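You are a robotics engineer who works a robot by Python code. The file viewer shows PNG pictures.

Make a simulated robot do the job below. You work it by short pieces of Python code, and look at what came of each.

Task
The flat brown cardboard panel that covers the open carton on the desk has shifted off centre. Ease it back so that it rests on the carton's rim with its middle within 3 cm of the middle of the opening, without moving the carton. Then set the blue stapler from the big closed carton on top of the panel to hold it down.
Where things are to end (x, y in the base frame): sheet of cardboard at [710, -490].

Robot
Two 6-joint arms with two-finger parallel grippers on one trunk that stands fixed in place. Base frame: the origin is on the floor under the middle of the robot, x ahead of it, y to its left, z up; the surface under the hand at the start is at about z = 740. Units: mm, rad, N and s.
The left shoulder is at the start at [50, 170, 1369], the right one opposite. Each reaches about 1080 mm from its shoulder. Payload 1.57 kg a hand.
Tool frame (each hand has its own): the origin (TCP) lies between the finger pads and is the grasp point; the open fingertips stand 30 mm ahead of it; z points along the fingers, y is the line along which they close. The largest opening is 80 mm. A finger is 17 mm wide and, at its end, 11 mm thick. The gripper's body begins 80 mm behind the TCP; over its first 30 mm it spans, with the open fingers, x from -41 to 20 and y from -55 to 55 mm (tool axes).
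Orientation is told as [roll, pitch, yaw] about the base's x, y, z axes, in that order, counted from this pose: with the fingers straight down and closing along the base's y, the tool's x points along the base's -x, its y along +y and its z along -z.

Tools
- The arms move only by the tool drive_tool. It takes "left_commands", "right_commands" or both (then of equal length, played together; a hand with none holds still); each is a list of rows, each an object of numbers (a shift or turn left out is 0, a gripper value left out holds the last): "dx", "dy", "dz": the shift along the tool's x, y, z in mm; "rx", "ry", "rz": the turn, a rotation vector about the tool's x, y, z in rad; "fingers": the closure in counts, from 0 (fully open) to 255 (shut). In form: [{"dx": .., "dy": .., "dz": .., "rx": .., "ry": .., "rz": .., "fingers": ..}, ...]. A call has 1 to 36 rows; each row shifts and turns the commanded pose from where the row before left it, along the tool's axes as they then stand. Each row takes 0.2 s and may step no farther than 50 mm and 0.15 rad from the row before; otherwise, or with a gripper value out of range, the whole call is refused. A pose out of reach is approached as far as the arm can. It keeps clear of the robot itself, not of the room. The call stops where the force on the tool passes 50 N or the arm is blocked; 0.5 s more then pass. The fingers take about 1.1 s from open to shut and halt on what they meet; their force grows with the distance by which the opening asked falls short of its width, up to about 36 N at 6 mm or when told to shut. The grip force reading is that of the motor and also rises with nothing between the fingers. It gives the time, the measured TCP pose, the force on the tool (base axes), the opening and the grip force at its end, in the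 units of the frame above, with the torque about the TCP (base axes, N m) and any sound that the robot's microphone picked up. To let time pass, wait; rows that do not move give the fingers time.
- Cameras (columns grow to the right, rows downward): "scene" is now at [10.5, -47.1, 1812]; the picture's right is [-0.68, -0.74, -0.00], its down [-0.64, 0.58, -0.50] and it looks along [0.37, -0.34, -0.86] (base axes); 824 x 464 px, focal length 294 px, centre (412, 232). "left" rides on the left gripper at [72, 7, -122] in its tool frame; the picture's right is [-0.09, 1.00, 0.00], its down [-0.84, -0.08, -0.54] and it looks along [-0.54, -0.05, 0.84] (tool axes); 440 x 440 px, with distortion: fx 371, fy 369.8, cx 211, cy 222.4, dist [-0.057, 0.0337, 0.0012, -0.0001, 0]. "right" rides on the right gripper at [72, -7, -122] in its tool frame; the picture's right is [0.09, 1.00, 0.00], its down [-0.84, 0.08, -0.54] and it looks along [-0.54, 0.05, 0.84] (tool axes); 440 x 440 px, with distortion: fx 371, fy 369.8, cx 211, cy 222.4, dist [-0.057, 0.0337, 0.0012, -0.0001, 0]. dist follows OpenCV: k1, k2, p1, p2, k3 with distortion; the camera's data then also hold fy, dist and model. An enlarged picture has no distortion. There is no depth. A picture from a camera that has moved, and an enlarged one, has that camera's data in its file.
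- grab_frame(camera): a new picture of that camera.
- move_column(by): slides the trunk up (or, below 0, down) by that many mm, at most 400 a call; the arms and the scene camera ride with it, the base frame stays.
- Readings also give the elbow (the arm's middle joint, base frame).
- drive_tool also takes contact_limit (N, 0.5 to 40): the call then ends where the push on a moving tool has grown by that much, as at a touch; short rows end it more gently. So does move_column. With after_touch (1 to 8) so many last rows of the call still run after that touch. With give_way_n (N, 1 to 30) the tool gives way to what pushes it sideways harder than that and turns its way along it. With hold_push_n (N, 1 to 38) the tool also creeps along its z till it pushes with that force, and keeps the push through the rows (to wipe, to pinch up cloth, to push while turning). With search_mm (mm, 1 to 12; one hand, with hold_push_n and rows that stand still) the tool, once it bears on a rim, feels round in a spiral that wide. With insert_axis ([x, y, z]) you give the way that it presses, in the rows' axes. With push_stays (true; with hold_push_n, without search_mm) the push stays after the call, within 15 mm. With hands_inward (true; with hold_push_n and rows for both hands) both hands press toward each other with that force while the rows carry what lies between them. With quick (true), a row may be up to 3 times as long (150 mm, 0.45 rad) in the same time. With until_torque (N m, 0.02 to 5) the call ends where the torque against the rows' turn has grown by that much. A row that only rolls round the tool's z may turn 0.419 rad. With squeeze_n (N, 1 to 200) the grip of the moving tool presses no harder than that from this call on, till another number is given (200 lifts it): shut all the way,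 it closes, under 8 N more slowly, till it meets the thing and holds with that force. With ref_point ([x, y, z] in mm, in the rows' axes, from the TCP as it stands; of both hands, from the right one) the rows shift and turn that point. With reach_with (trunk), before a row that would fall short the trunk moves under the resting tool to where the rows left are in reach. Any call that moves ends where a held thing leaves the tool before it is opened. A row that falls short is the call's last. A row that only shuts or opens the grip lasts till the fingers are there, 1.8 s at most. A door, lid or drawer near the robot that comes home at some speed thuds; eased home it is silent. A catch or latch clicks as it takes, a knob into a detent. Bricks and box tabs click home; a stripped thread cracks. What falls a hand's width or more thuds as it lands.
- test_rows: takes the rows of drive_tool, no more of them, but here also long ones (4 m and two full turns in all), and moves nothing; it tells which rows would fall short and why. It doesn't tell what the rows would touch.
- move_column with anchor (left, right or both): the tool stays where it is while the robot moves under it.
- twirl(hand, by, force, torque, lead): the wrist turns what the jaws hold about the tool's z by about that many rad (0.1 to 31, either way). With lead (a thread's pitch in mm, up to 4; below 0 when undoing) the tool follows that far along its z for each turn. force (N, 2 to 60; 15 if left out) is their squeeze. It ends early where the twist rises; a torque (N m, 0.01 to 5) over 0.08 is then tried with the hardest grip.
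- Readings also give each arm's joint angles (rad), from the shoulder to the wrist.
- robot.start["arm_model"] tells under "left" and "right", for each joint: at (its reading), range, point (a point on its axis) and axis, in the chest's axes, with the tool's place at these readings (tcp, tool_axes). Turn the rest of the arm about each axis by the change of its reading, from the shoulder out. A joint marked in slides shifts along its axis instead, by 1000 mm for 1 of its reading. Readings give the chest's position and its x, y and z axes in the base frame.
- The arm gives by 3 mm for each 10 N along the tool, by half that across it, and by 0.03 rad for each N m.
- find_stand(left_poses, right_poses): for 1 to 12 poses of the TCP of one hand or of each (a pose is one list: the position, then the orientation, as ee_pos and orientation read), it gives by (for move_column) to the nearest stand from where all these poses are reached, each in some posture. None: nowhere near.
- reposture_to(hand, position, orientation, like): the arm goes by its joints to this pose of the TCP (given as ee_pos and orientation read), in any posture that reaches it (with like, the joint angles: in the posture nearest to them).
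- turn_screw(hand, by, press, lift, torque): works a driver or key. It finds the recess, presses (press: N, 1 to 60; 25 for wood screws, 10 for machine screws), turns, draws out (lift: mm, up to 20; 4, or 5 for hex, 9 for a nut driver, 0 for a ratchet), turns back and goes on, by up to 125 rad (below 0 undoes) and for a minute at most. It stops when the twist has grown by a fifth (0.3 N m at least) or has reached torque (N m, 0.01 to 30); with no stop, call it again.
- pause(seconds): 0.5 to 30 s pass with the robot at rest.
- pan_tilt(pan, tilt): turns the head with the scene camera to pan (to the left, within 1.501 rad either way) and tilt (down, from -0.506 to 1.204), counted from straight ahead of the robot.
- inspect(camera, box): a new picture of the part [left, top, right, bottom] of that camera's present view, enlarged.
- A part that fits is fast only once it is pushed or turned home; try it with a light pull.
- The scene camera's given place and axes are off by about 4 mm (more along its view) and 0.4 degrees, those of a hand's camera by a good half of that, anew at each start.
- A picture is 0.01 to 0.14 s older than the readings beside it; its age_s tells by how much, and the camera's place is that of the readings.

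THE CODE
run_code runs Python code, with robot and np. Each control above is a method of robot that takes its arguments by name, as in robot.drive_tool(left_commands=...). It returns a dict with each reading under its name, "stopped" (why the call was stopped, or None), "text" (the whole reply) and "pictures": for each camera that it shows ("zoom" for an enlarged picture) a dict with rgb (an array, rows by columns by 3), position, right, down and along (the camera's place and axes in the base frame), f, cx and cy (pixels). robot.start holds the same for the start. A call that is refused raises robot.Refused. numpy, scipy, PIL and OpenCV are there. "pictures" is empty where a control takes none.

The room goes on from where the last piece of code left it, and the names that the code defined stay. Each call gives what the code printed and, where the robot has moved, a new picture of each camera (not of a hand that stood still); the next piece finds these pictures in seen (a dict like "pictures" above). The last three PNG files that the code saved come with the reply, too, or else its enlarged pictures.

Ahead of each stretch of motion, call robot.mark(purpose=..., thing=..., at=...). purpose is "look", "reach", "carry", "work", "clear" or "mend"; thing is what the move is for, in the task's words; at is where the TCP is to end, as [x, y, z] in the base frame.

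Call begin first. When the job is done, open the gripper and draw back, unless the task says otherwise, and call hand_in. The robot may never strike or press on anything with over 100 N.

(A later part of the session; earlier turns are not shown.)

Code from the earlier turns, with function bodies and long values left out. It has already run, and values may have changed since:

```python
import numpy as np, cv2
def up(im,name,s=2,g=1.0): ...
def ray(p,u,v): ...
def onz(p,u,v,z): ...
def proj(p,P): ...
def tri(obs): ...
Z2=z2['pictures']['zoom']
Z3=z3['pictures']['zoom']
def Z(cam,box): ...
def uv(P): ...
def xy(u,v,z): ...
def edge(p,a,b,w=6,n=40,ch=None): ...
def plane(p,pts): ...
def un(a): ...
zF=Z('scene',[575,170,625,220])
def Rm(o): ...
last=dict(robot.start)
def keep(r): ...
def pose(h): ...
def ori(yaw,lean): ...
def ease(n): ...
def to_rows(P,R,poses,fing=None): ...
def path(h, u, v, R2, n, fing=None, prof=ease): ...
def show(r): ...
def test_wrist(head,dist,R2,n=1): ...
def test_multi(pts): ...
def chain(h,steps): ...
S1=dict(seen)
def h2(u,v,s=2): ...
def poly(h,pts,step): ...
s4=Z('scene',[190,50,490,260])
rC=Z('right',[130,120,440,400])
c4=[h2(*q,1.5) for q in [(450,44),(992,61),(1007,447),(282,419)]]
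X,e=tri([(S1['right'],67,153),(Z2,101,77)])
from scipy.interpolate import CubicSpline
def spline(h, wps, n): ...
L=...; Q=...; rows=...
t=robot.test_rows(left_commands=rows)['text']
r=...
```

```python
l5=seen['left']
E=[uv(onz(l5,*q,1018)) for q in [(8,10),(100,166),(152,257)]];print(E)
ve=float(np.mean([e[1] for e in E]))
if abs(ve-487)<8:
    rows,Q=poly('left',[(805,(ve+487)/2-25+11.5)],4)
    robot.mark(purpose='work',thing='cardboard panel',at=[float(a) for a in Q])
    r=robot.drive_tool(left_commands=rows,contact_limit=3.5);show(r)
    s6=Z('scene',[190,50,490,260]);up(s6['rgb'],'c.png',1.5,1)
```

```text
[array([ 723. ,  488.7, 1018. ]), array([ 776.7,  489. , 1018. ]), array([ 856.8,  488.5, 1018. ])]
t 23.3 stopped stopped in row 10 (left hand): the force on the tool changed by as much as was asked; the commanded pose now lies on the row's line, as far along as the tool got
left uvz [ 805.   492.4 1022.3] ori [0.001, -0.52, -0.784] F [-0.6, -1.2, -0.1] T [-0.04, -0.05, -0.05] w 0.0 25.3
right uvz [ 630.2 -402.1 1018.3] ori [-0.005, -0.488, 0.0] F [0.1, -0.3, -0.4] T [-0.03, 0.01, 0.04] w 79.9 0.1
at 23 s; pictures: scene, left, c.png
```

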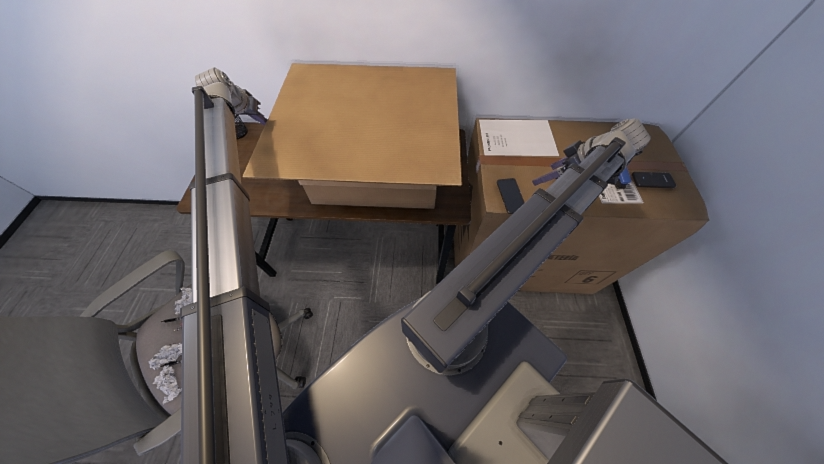

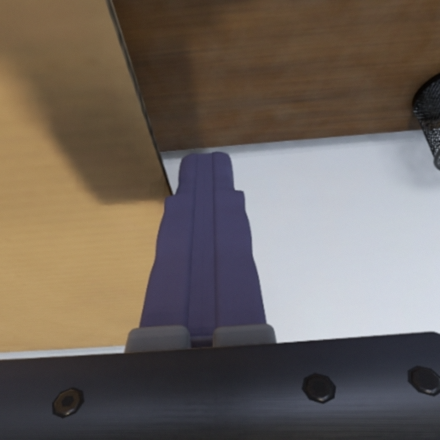

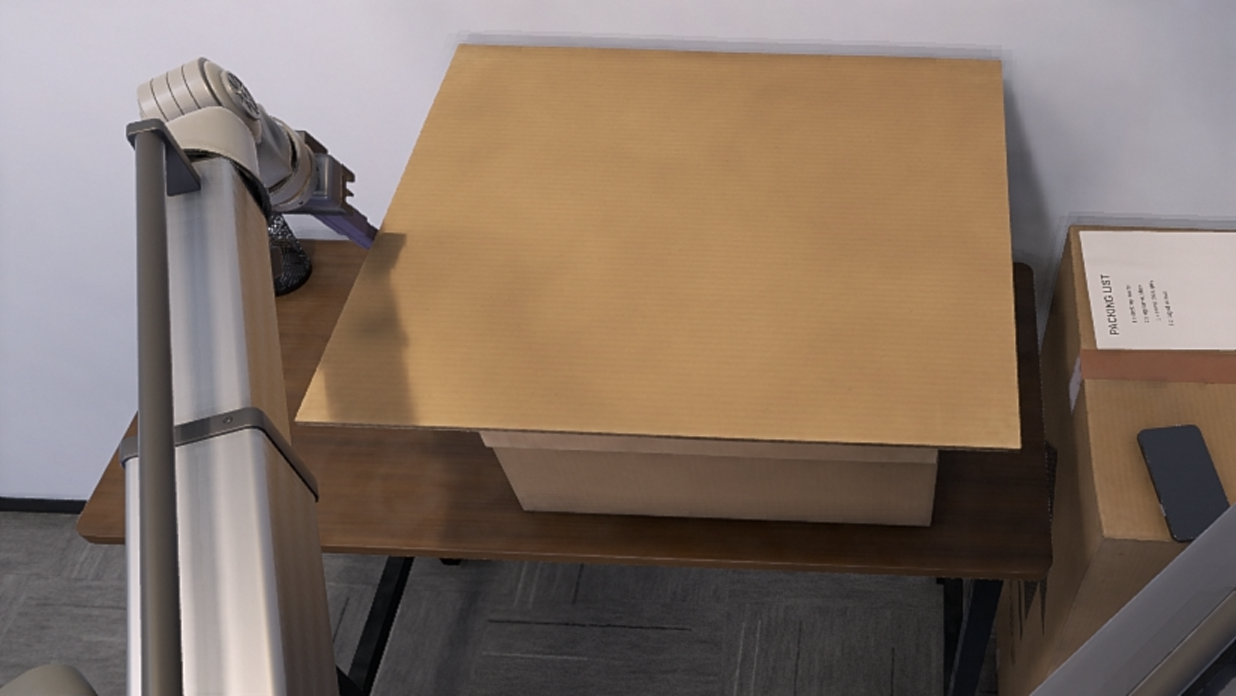

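```python
C=np.array([uv(onz(s6,*h2(*q,1.5),1018)) for q in [(458,44),(1001,61),(1020,446.5),(295,419.5)]]);print(C[:,:2].ravel(),C.mean(0))
E=[uv(onz(seen['left'],*q,1018)) for q in [(110,5),(165,183)]];print(E)
rows,Q=poly('left',[(805,492.4-(C.mean(0)[1]-153)-2)],2.5)
robot.mark(purpose='work',thing='cardboard panel',at=[float(a) for a in Q])
r=robot.drive_tool(left_commands=rows,contact_limit=4.5);show(r)
s7=Z('scene',[190,50,490,260]);up(s7['rgb'],'c.png',1.5,1)
```

```text
[1130.8  476.1 1123.1 -142.   569.8 -140.4  573.3  476.8] [ 849.3  167.7 1018. ]
[array([ 724.4,  478.2, 1018. ]), array([ 789.9,  477.1, 1018. ])]
t 25.1 stopped None
left uvz [ 805.5  474.5 1021. ] ori [0.003, -0.52, -0.784] F [1.4, 1.6, 1.1] T [0.01, 0.01, -0.02] w 0.0 25.2
right uvz [ 630.2 -402.1 1018.4] ori [-0.005, -0.488, 0.0] F [0.5, 0.5, 0.4] T [0.01, 0.0, -0.02] w 79.9 0.1
at 25 s; pictures: scene, left, c.png
```

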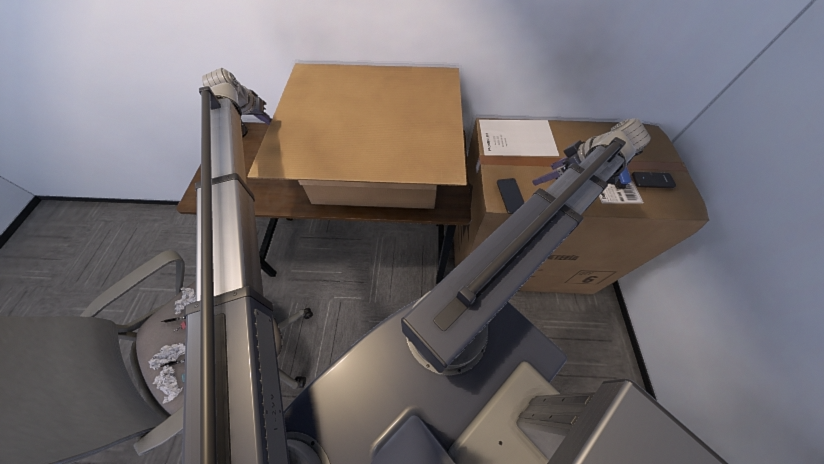

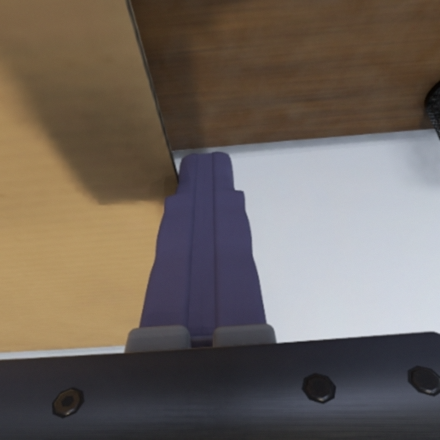

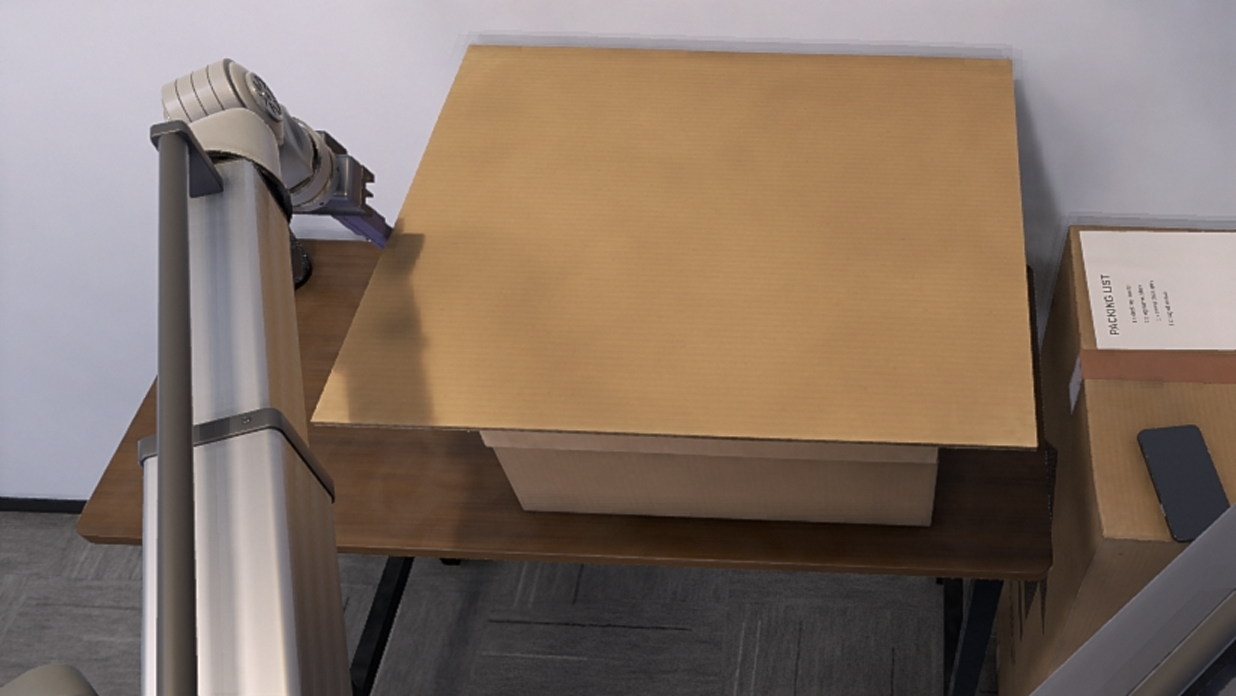

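```python
C=np.array([uv(onz(s7,*h2(*q,1.5),1018)) for q in [(469,44.5),(1012,60),(1037,445),(312,420.5)]]);print(C[:,:2].ravel(),C.mean(0),xy(*C.mean(0)))
n=16
rl,PL,L=spline('left',[(785,497,-45,29),(720,513,-45,26),(560,513,-45,18),(425,480,-45,12)],n)
for i,rw in enumerate(rl):
    if L[i,0]<510: rw['fingers']=0
rr,PR=path('right',803,-759,ori(-40,34),n,fing=40)
print(L[:,:2].tolist().__len__(),L[:5],max(np.linalg.norm([r['dx'],r['dy'],r['dz']]) for r in rl+rr))
t=robot.test_rows(left_commands=rl,right_commands=rr)['text'];print(t)
if t.startswith('every') and np.hypot(*(C.mean(0)[:2]-[850,153]))<12:
    robot.mark(purpose='reach',thing='blue stapler',at=[float(a) for a in PR])
    r=robot.drive_tool(left_commands=rl,right_commands=rr);show(r)
```

```text
[1130.2  463.7 1125.6 -154.1  571.9 -154.5  572.6  462.1] [ 850.1  154.3 1018. ] [ 710.2 -492.  1018. ]
16 [[ 799.1  482.7 1020.5]
 [ 788.7  493.9 1019.8]
 [ 772.2  504.3 1018.5]
 [ 748.3  510.4 1016.5]
 [ 718.4  513.1 1014.1]] 34.70485225120159
every row is in reach
t 29.6 stopped None
left uvz [423.6 477.9 998.9] ori [0.002, -0.219, -0.781] F [1.2, 0.1, 0.1] T [0.02, 0.0, -0.01] w 80.0 0.1
right uvz [ 802.5 -757.2 1029.4] ori [0.0, -0.599, -0.697] F [-0.6, -0.5, -0.3] T [0.01, 0.03, 0.01] w 67.0 0.1
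at 30 s; pictures: scene, right, left
```

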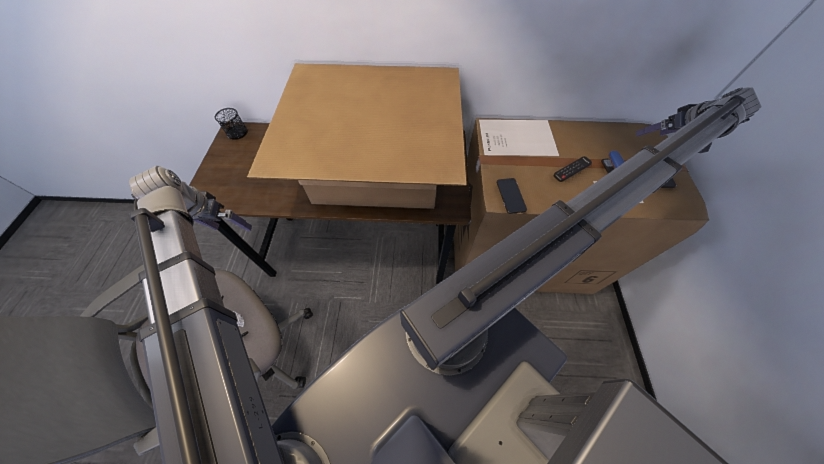

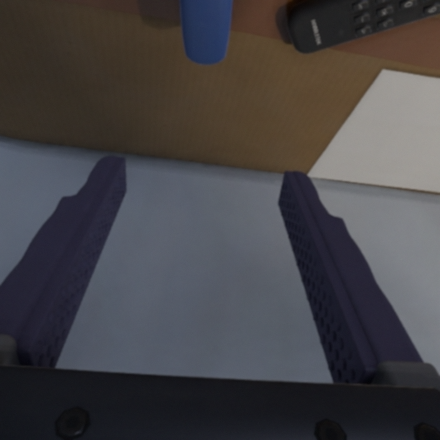

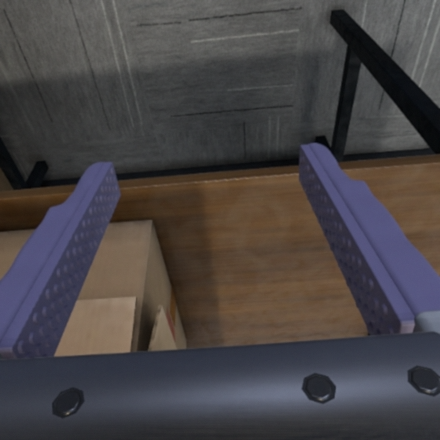

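```python
r8=seen['right'];r8z=Z('right',[140,0,400,130]);s8=Z('scene',[560,130,690,200])
X,e=tri([(r8,382,69),(Z2,308,178)]);print('A4',uv(X),e)
X,e=tri([(r8,307,175),(Z2,282,80)]);print('A4',uv(X),e)
X,e=tri([(r8,207,64),(zF,340,75)]);print('stapler nose',uv(X),e)
up(r8z['rgb'],'a.png',2,0.55);up(s8['rgb'],'c.png',1.5,0.8)
for z in (845,855): print([uv(onz(r8,*q,z)) for q in [(180,1),(233,1),(185,50),(228,50)]])
P,R=pose('right');print('tool y in uv',np.round(uv(R[:,1]*100),1),'z',np.round(uv(R[:,2]*100),1))
```

```text
A4 [ 918.4 -576.3  796.4] [array([ 0.6, -1.9]), array([ 0.2, -1.2])]
A4 [1123.1 -569.9  801.1] [array([ 0.7, -1.6]), array([ 0.7, -1.4])]
stapler nose [ 897.2 -753.1  852.3] [array([ 0.5, -2.4]), array([ 1., -4.])]
[array([ 853.6, -779.9,  845. ]), array([ 846.2, -743.3,  845. ]), array([ 895.9, -772.1,  845. ]), array([ 888.8, -738. ,  845. ])]
[array([ 846.3, -779.7,  855. ]), array([ 839.2, -744.6,  855. ]), array([ 886.9, -772.2,  855. ]), array([ 880. , -739.5,  855. ])]
tool y in uv [-8.8 99.6  0. ] z [ 56.2   5.  -82.6]
at 30 s; pictures: a.png, c.png
```

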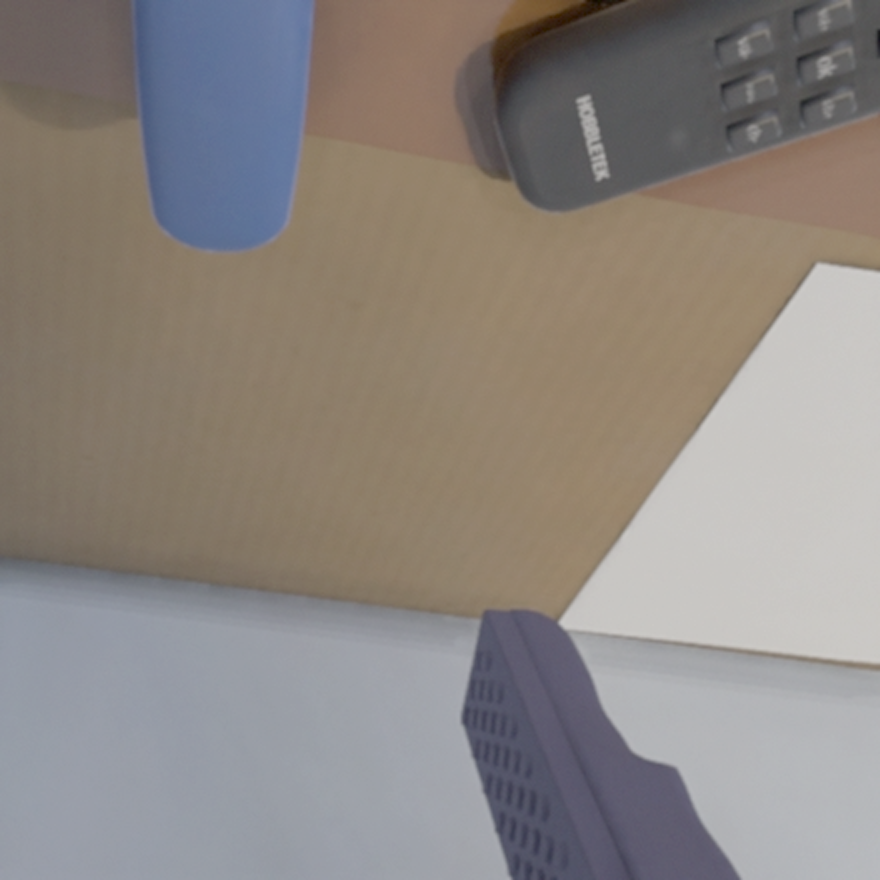

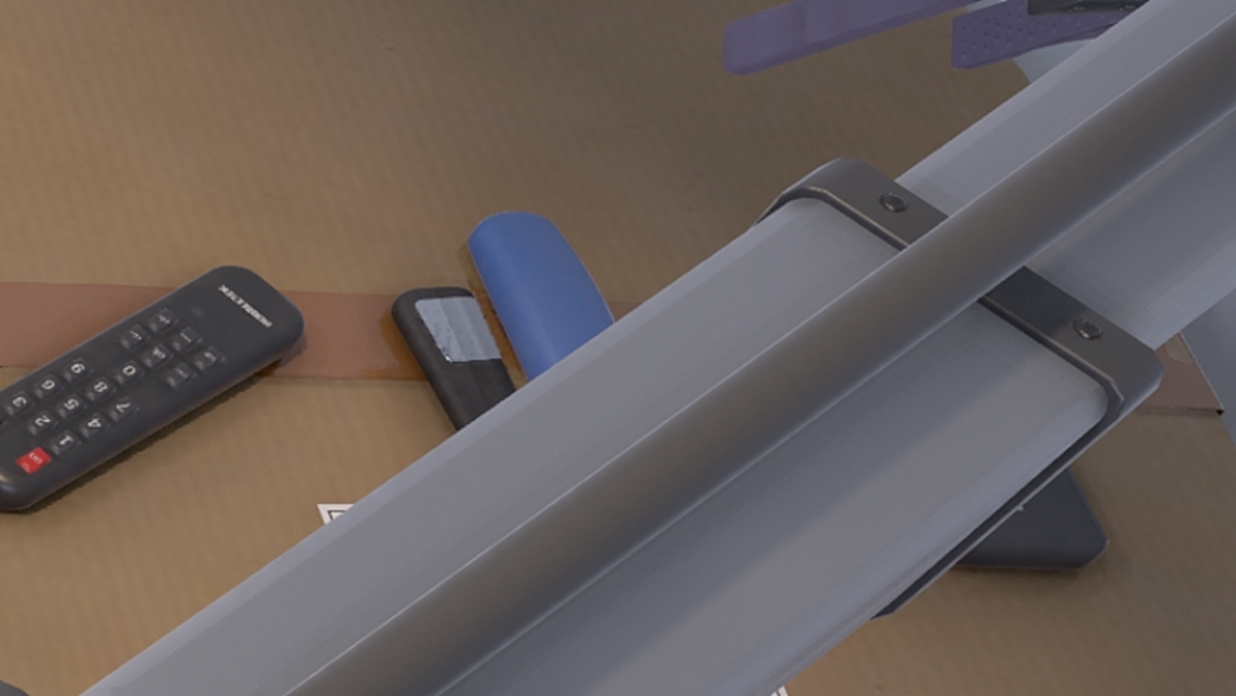

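```python
P,_=pose('right')
robot.mark(purpose='reach',thing='blue stapler',at=[float(P[0]),float(P[1]),float(P[2]-125)])
r=robot.move_column(by=-125);show(r)
r9=Z('right',[0,0,440,440]);up(r9['rgb'],'a.png',2,0.55)
s9=Z('scene',[590,80,750,180]);up(s9['rgb'],'c.png',1.5,0.8)
```

```text
t 31.6 stopped None
left uvz [424.1 479.1 872.9] ori [0.002, -0.219, -0.781] F [0.9, -1.0, -0.1] T [-0.02, 0.03, 0.0] w 80.0 0.1
right uvz [ 802.6 -755.5  904.3] ori [0.0, -0.597, -0.697] F [-0.1, -0.6, 0.1] T [0.0, 0.02, 0.01] w 67.0 0.0
at 32 s; pictures: scene, right, left, a.png, c.png
```

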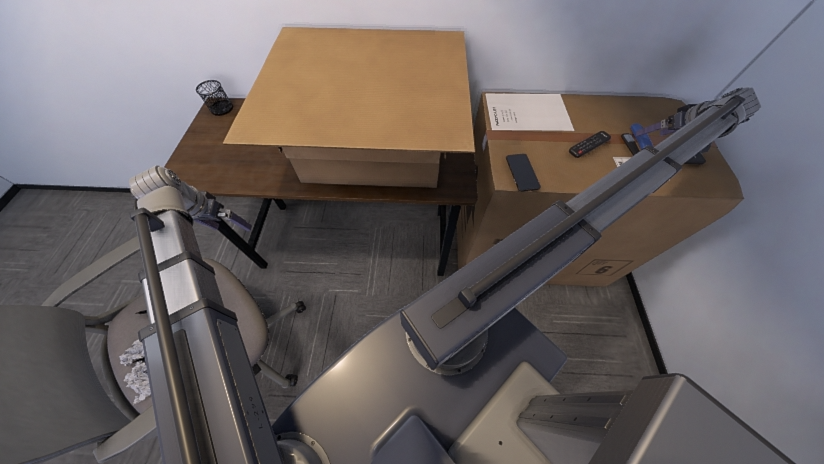

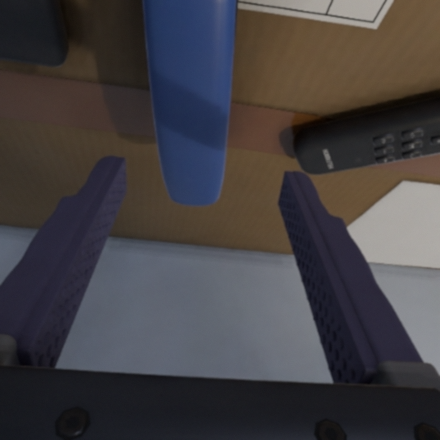

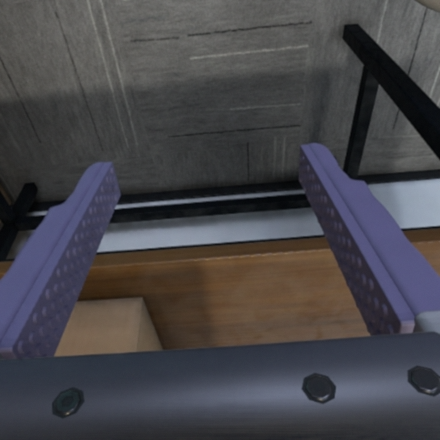

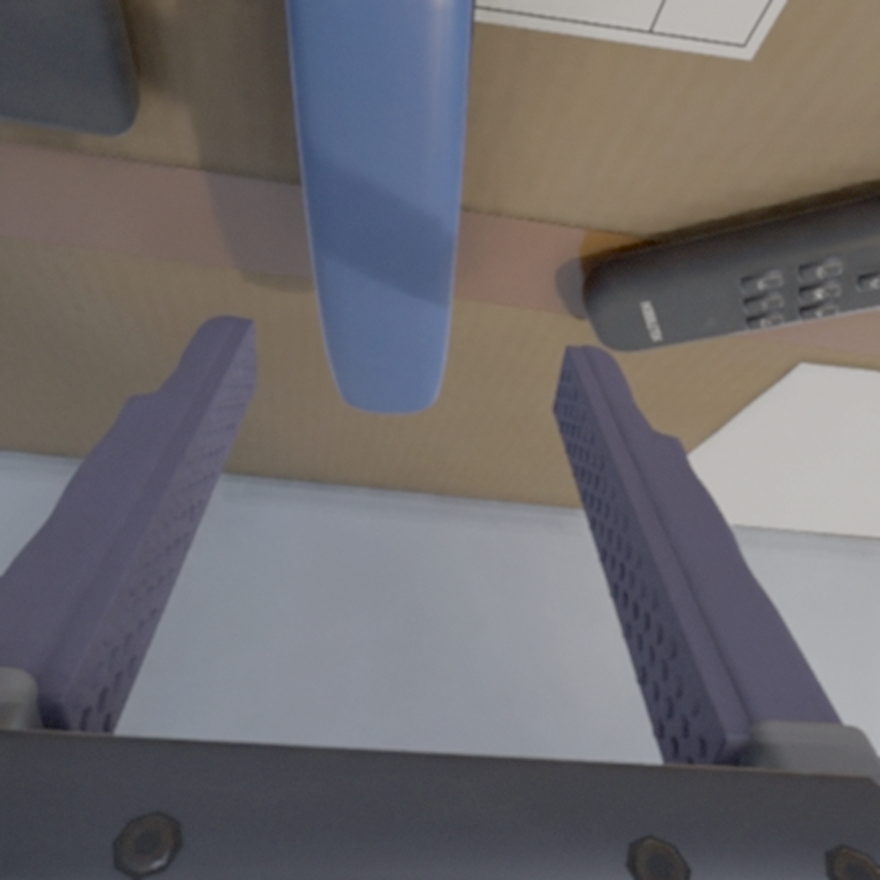

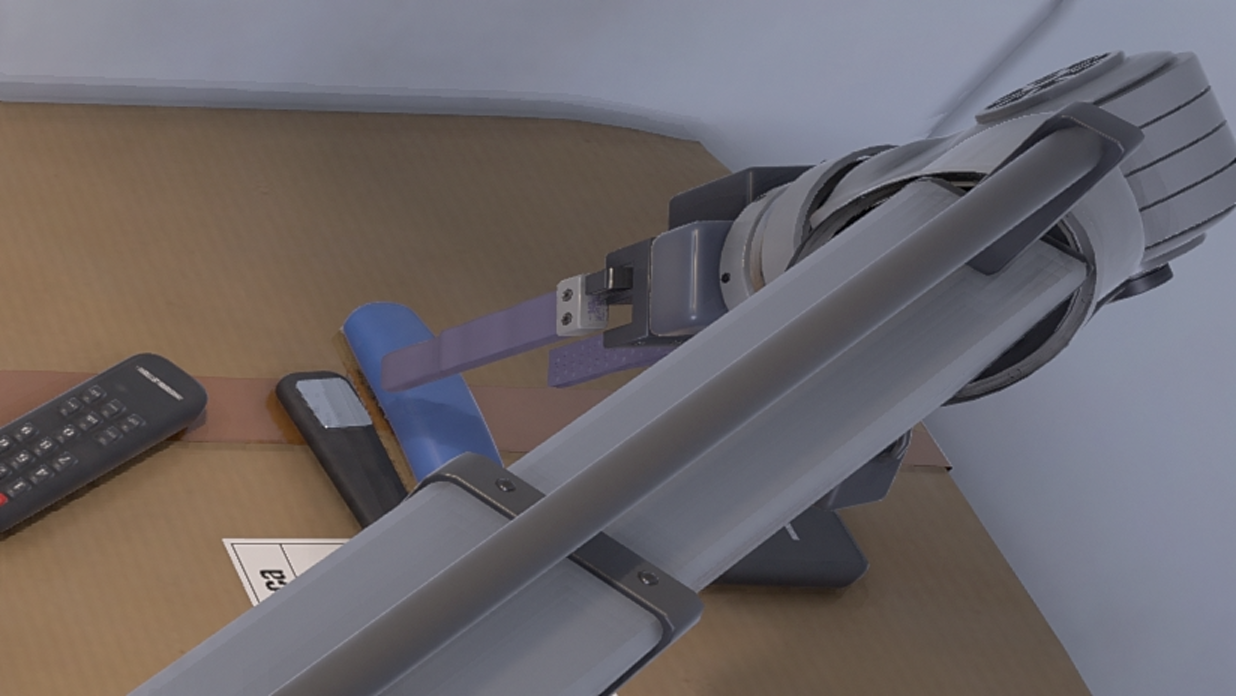

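```python
r9r=seen['right']
X,e=tri([(r8,207,64),(r9r,195,205)]);print('nose',uv(X),e)
X,e=tri([(r8,382,69),(r9r,402,181)]);print('A4',uv(X),e)
X,e=tri([(r9,*h2(752,60)),(Z3,189,282)]);print('label',uv(X),e)
X,e=tri([(r9,*h2(752,60)),(s9,*h2(223,539,1.5))]);print('label',uv(X),e)
P,R=pose('right');hy=R[:,1];hx=np.cross(hy,[0,0,1])
for z in (843,850):
    for a,b in [((286,2),(475,2)),((300,160),(464,160)),((316,300),(452,300))]:
        A=onz(r9,*h2(*a),z);B=onz(r9,*h2(*b),z);M=(A+B)/2
        print(z,uv(M),'width',round((B-A)@hy,1),'lateral off',round((M-P)@hy,1),'along',round((M-P)@hx,1))
print('bank',uv(onz(r9,*h2(137,100),810)),uv(onz(r9,*h2(124,2),810)))
print('fingertips mid px',proj(r9,P+30*R[:,2]+8.5*R[:,0]-33.5*hy)*2,proj(r9,P+30*R[:,2]+8.5*R[:,0]+33.5*hy)*2)
```

```text
nose [ 890.6 -754.9  862.1] [array([-1.2, -0.1]), array([1.5, 0.2])]
A4 [ 912.7 -583.   806.6] [array([-0.9,  0.3]), array([ 1.1, -0.2])]
label [ 791.9 -678.6  795.5] [array([ 1.4, -4.2]), array([ 0.2, -2.7])]
label [ 791.9 -679.1  796.2] [array([ 0.6, -3.5]), array([-0.2, -2.3])]
843 [ 763.8 -775.   843. ] width 33.5 lateral off -15.9 along -40.4
843 [ 800.7 -770.5  843. ] width 36.9 lateral off -14.8 along -3.2
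843 [ 855.  -763.8  843. ] width 40.0 lateral off -12.9 along 51.4
850 [ 758.7 -775.   850. ] width 31.6 lateral off -15.5 along -45.4
850 [ 793.6 -770.8  850. ] width 34.8 lateral off -14.4 along -10.4
850 [ 844.7 -764.5  850. ] width 37.7 lateral off -12.6 along 41.1
bank [ 827.5 -835.3  810. ] [ 799.3 -832.8  810. ]
fingertips mid px [285.3 303.8] [580.8 329.4]
at 32 s; pictures: none, as the robot has not moved
```

```python
rr,PR=path('right',804,-765.5,ori(-38.5,37),3)
t=robot.test_rows(right_commands=rr)['text'];print(t)
if t.startswith('every'):
    robot.mark(purpose='reach',thing='blue stapler',at=[float(PR[0]),float(PR[1]),831.0])
    r=robot.drive_tool(right_commands=rr);show(r)
    q=uv(r['right_ee_pos'])
    if abs(q[1]+765.5)<4:
        r=robot.move_column(by=float(831-q[2]),contact_limit=6);show(r)
r10=Z('right',[0,0,440,440]);up(r10['rgb'],'a.png',2,0.55)
s10=Z('scene',[600,70,760,170]);up(s10['rgb'],'c.png',1.5,0.8)
```

```text
every row is in reach
t 32.4 stopped None
left uvz [424.1 479.1 872.9] ori [0.002, -0.219, -0.781] F [-0.7, -0.1, 0.2] T [0.0, 0.01, -0.01] w 80.0 0.1
right uvz [ 802.8 -765.4  910.7] ori [0.001, -0.642, -0.674] F [0.1, -0.2, 0.3] T [-0.03, 0.0, 0.06] w 67.0 0.0
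t 38.1 stopped None
left uvz [424.8 479.  795.8] ori [0.002, -0.219, -0.781] F [0.2, -0.8, -0.3] T [0.02, 0.0, 0.0] w 80.0 0.0
right uvz [ 803.8 -766.   831.1] ori [0.001, -0.64, -0.676] F [-0.2, 0.5, 0.6] T [-0.01, 0.02, 0.04] w 67.0 0.1
at 38 s; pictures: scene, right, left, a.png, c.png
```

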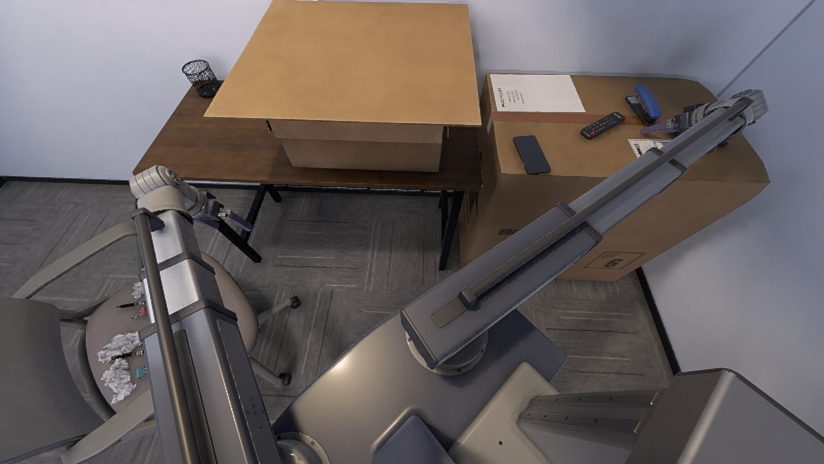

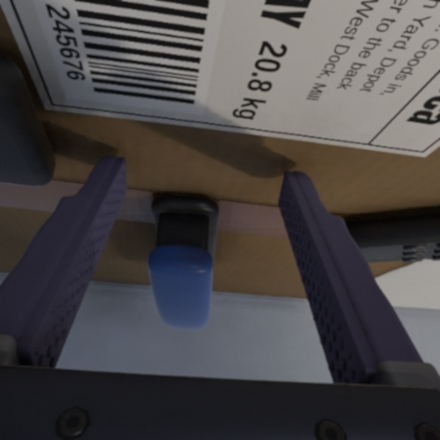

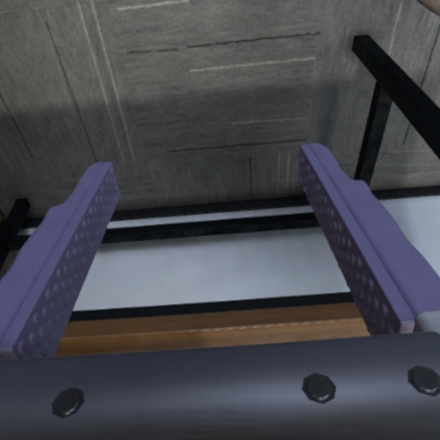

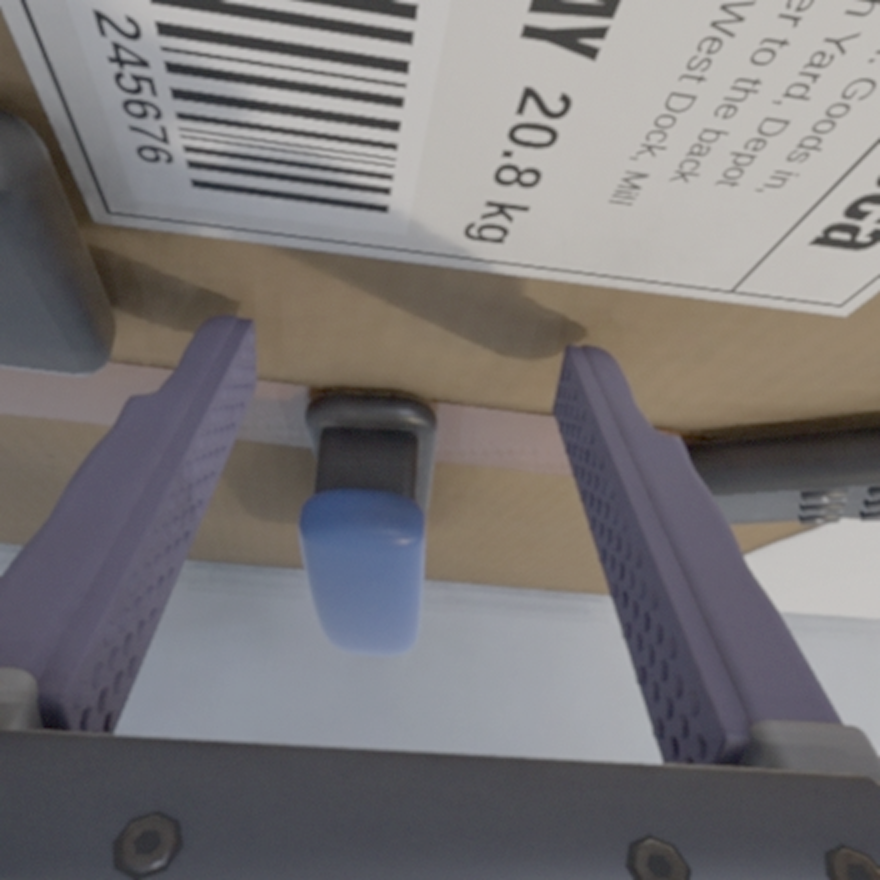

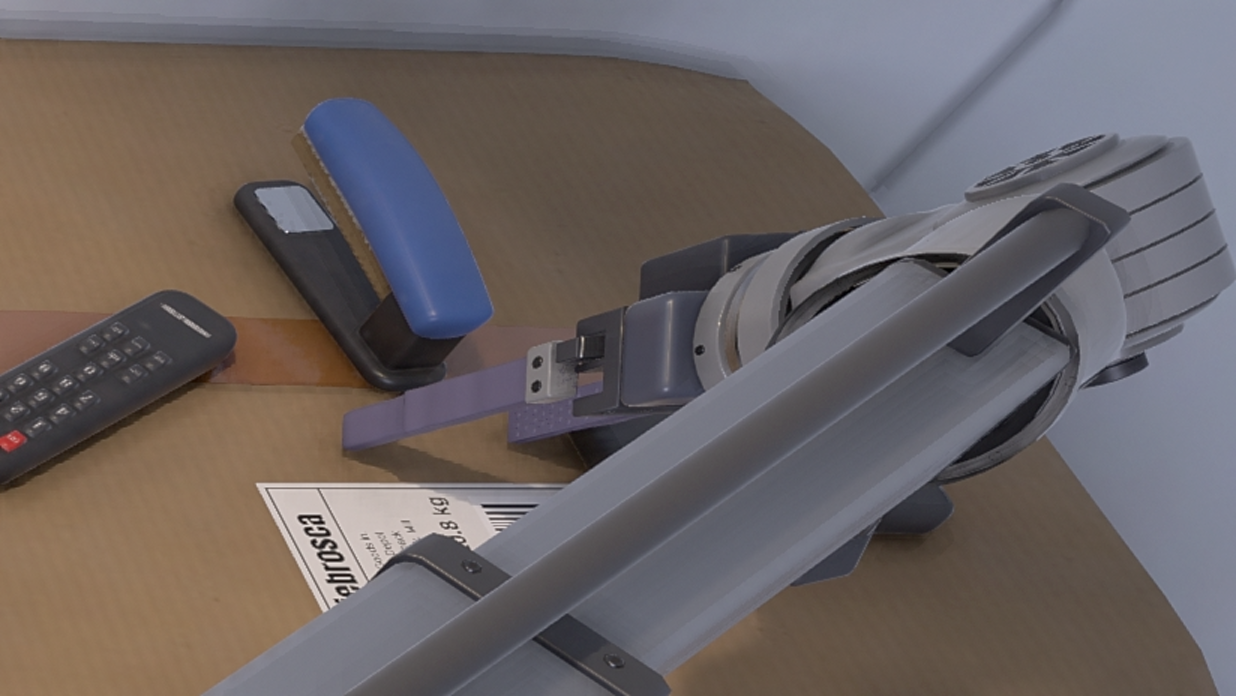

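```python
print(r['text'])
def fix(p):
    q=dict(p);q['position']=p['position']+4.2*p['right']-2.6*p['down'];return q
r10f=fix(r10)
print('scene: base',[uv(onz(s10,*h2(*q,1.5),805)) for q in [(236,193),(372,380),(444,374)]])
print('old   base',[uv(onz(zF,*q,805)) for q in [(243,140),(352,388),(436,385)]])
X,e=tri([(r10f,*h2(361,520)),(s10,*h2(455,330,1.5))]);print('rear top',uv(X),e)
X,e=tri([(r10f,*h2(375,653)),(s10,*h2(342,98,1.5))]);print('nose',uv(X),e)
X,e=tri([(r10f,*h2(372,395)),(s10,*h2(410,391,1.5))]);print('rear bottom',uv(X),e)
X,e=tri([(r10f,*h2(846,316)),(s10,*h2(256,484,1.5))]);print('label',uv(X),e)
X,e=tri([(r10f,*h2(846,316)),(fix(r9),*h2(752,60))]);print('label',uv(X),e)
print('bank',uv(onz(r10f,*h2(113,335),808)),uv(onz(r10f,*h2(40,135),808)))
print('remote nose',uv(onz(s10,*h2(236,335,1.5),812)),'old',uv(onz(zF,165,170,812)))
s11=Z('scene',[610,72,690,132]);up(s11['rgb'],'c.png',1.5,0.7)
```

```text
t: 38.1
left_ee_pos: [639.1, 38.3, 795.8]
left_orientation: [0.002, -0.219, -0.781]
left_wrist_force: [0.2, -0.8, -0.3]
left_wrist_torque: [0.02, 0.0, 0.0]
left_gripper_width: 80.0
left_finger_force: 0.0
left_joint angles: [-0.173, 0.0, 0.077, 0.087, 0.126, -1.393, -0.621]
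left_elbow: [507.8, 88.7, 1006.7]
right_ee_pos: [26.7, -1110.0, 831.1]
right_orientation: [0.001, -0.64, -0.676]
right_wrist_force: [-0.2, 0.5, 0.6]
right_wrist_torque: [-0.01, 0.02, 0.04]
right_gripper_width: 67.0
right_finger_force: 0.1
right_joint angles: [1.717, 0.0, 0.237, 0.229, 0.574, -1.265, -1.134]
right_elbow: [-64.6, -925.6, 1009.4]
trunk travel left (down, up): [-514.0, 456.0]
chest position: [0.3, -0.8, 1010.1]
chest axes: [[1.0, 0.0, 0.0004], [0.0, 1.0, 0.0014], [-0.0004, -0.0014, 1.0]]
head pan, tilt: [-0.742, 1.044]
scene: base [array([ 987.3, -726.6,  805. ]), array([ 850.8, -745.7,  805. ]), array([ 856.3, -780.7,  805. ])]
old   base [array([ 894.7, -731.6,  805. ]), array([ 754.4, -745.3,  805. ]), array([ 757.6, -783.1,  805. ])]
rear top [ 854.6 -767.7  833.3] [array([ 2.8, -4.5]), array([ 3.8, -3.6])]
nose [ 987.8 -746.1  857. ] [array([ 1. , -1.5]), array([ 2.1, -1.8])]
rear bottom [ 852.8 -768.6  799.5] [array([ 1. , -2.3]), array([ 1.4, -1.9])]
label [ 787.  -676.2  798.5] [array([ 0.3, -0.9]), array([ 0.1, -0.6])]
label [ 787.6 -677.1  799.1] [array([-2.3,  0.7]), array([ 1.8, -1. ])]
bank [ 823.  -829.5  808. ] [ 762.7 -827.3  808. ]
remote nose [ 870.8 -685.4  812. ] old [ 869.2 -686.1  812. ]
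at 38 s; pictures: c.png
```

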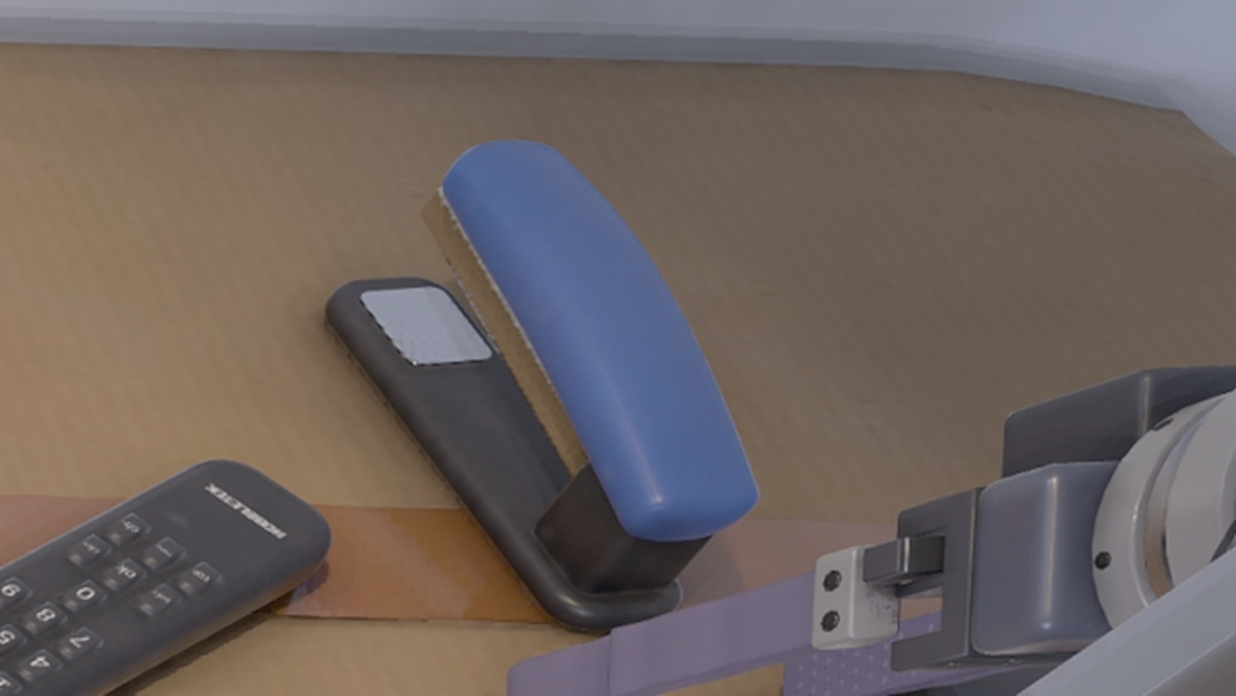

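```python
rr,PR=path('right',885,-762,ori(-49,51),7)
for i,rw in enumerate(rr):
    if i>=1: rw['fingers']=0
t=robot.test_rows(right_commands=rr)['text'];print(t,uv(PR))
if t.startswith('every'):
    robot.mark(purpose='mend',thing='blue stapler',at=[float(PR[0]),float(PR[1]),828.0])
    r=robot.drive_tool(right_commands=rr);show(r);print(r['right_joint angles'])
    r11=Z('right',[0,0,440,440]);up(r11['rgb'],'a.png',2,0.55)
    s11=Z('scene',[600,55,760,155]);up(s11['rgb'],'c.png',1.5,0.8)
```

```text
every row is in reach [ 885.  -762.   869.1]
t 39.9 stopped None
left uvz [421.6 478.  793.8] ori [0.002, -0.22, -0.781] F [0.0, 1.0, -0.3] T [-0.02, 0.01, -0.01] w 80.0 0.0
right uvz [ 884.3 -762.7  869.2] ori [0.009, -0.893, -0.86] F [0.4, 0.5, -0.2] T [-0.01, 0.01, 0.0] w 80.0 0.1
[1.66, 0.0, 0.237, 0.23, 0.735, -1.004, -1.03]
at 40 s; pictures: scene, right, a.png, c.png
```

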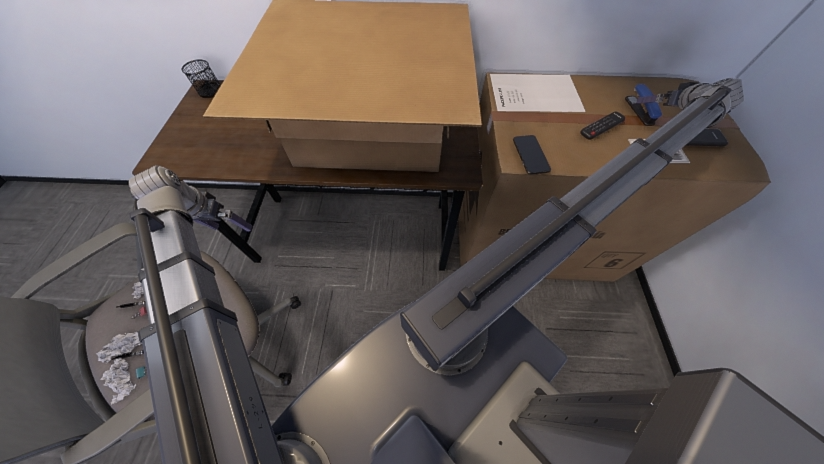

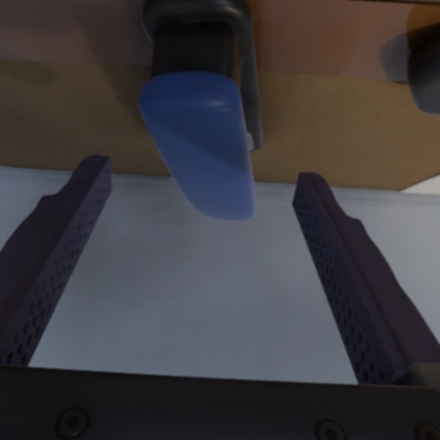

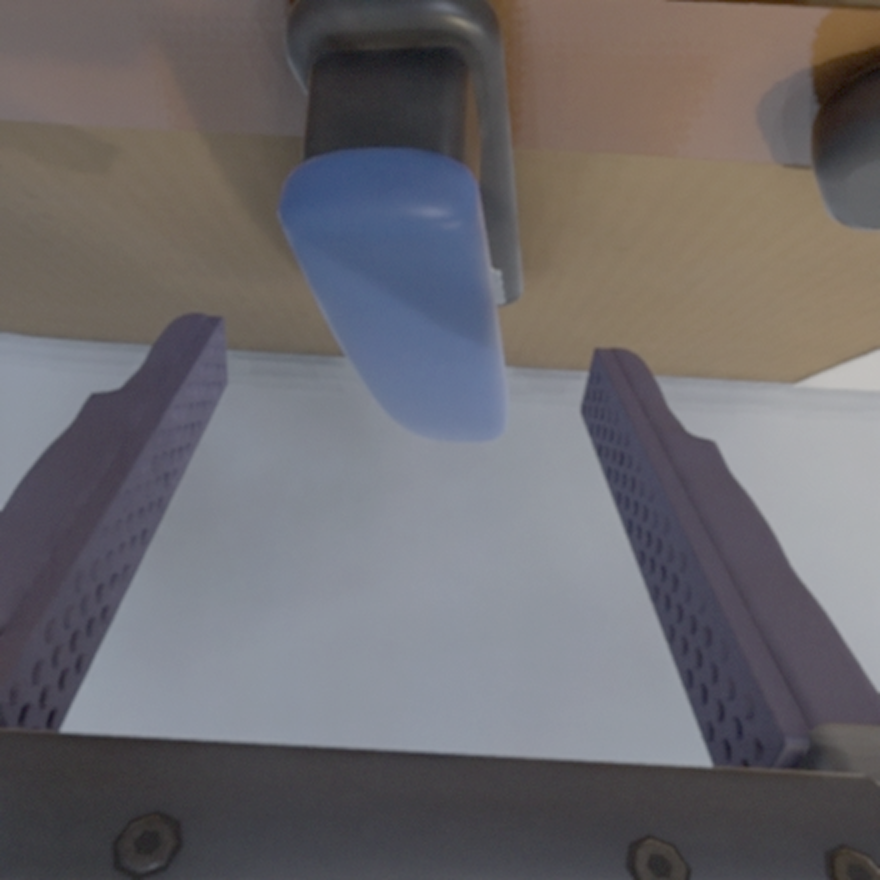

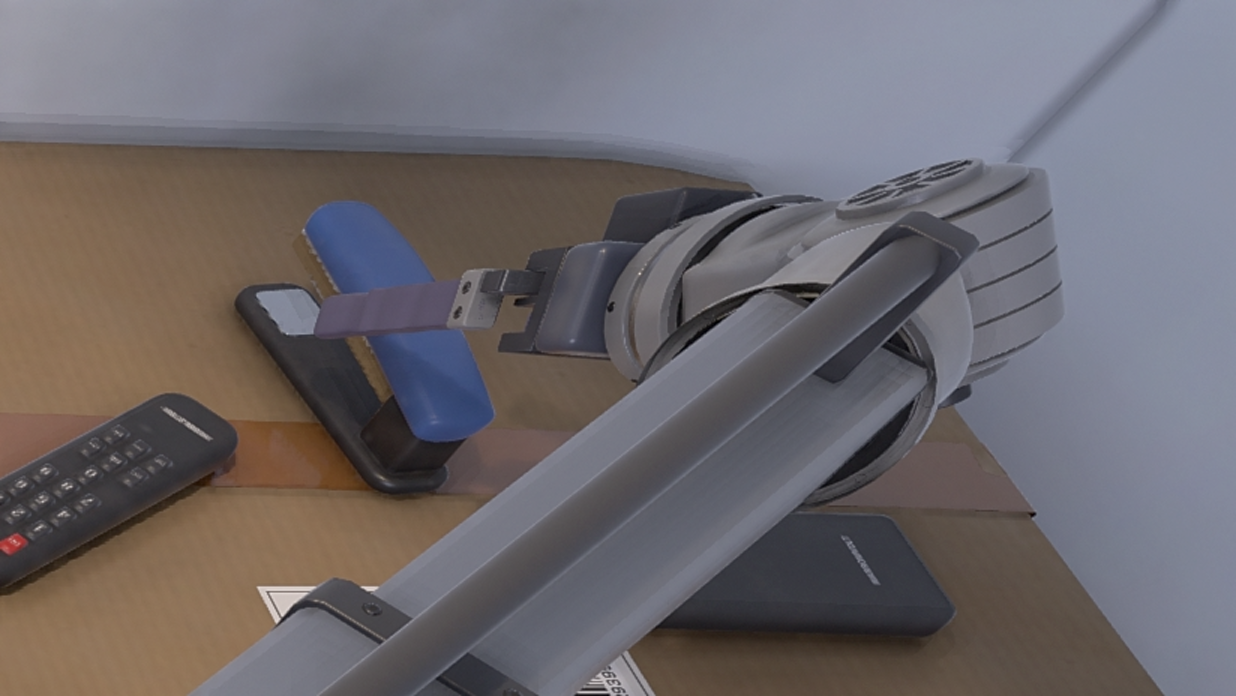

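```python
P,_=pose('right')
robot.mark(purpose='reach',thing='blue stapler',at=[float(P[0]),float(P[1]),828.0])
r=robot.move_column(by=float(828-P[2]));show(r)
s12=Z('scene',[610,40,780,140]);up(s12['rgb'],'c.png',1.5,0.8)
```

```text
t 41.1 stopped None
left uvz [423.9 479.6 755. ] ori [0.002, -0.219, -0.781] F [-0.7, -0.7, -0.4] T [-0.05, -0.03, 0.04] w 80.0 0.0
right uvz [ 883.8 -762.3  828.2] ori [0.007, -0.896, -0.856] F [1.3, -0.5, 0.4] T [-0.01, 0.02, 0.02] w 80.0 0.0
at 41 s; pictures: scene, right, left, c.png
```

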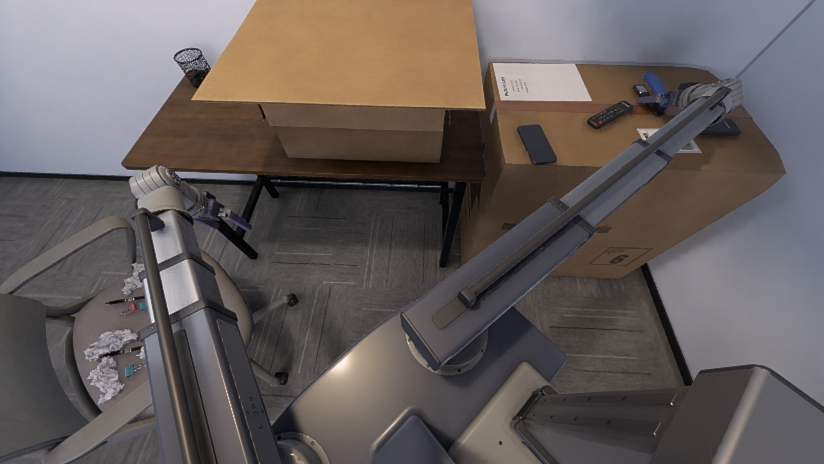

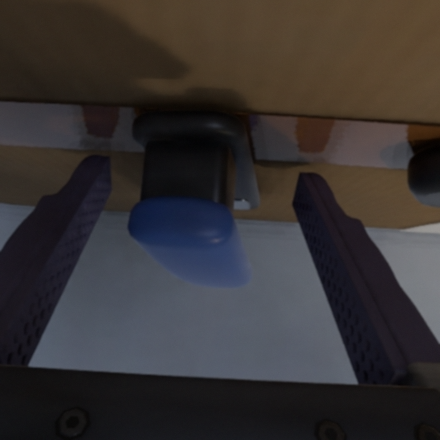

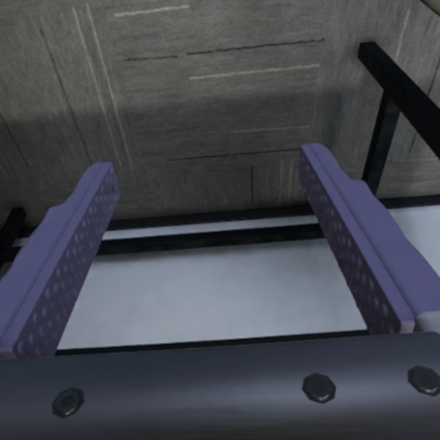

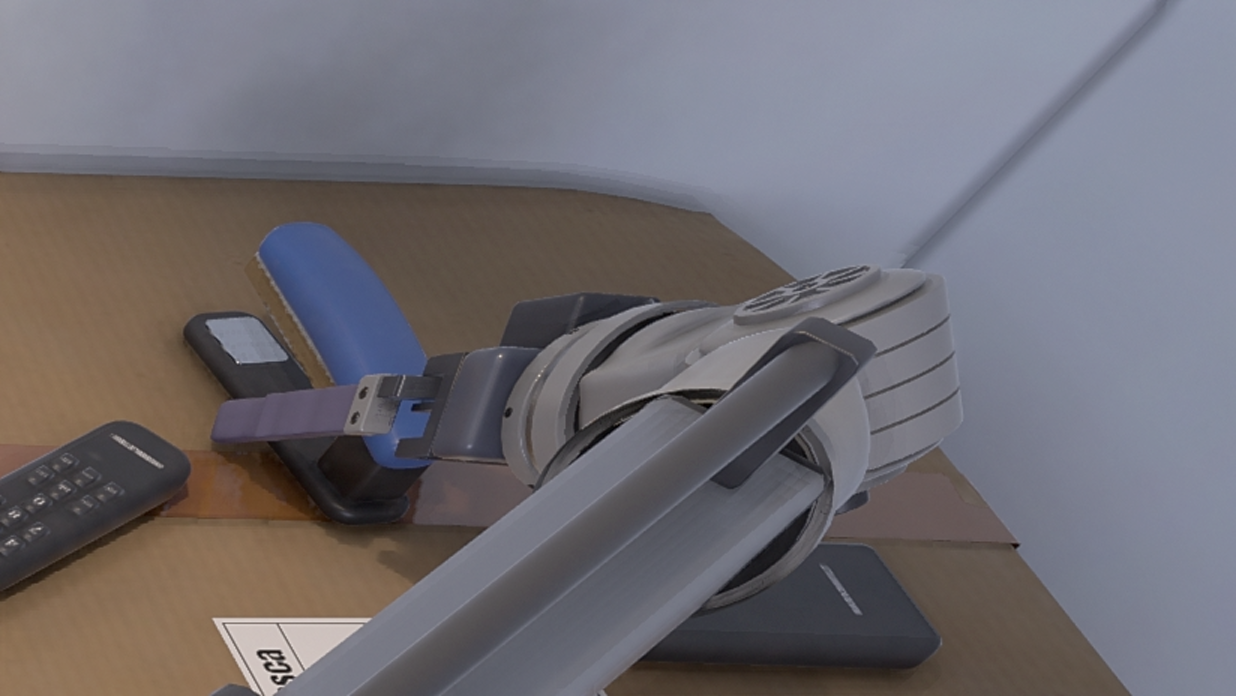

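```python
P,_=pose('right')
robot.mark(purpose='reach',thing='blue stapler',at=[float(a) for a in P])
r=robot.drive_tool(right_commands=[{'fingers':255}]);show(r)
r13=Z('right',[0,0,440,440]);up(r13['rgb'],'a.png',2,0.55)
s13=Z('scene',[610,40,780,140]);up(s13['rgb'],'c.png',1.5,0.8)
```

```text
t 42.5 stopped None
left uvz [423.8 479.6 754.6] ori [0.002, -0.219, -0.781] F [0.6, 0.8, -0.7] T [-0.01, -0.02, 0.01] w 80.0 0.1
right uvz [ 883.  -761.9  828.2] ori [0.012, -0.896, -0.865] F [-0.2, 1.5, 2.6] T [0.08, -0.07, 0.03] w 38.6 36.1
at 43 s; pictures: scene, right, a.png, c.png
```

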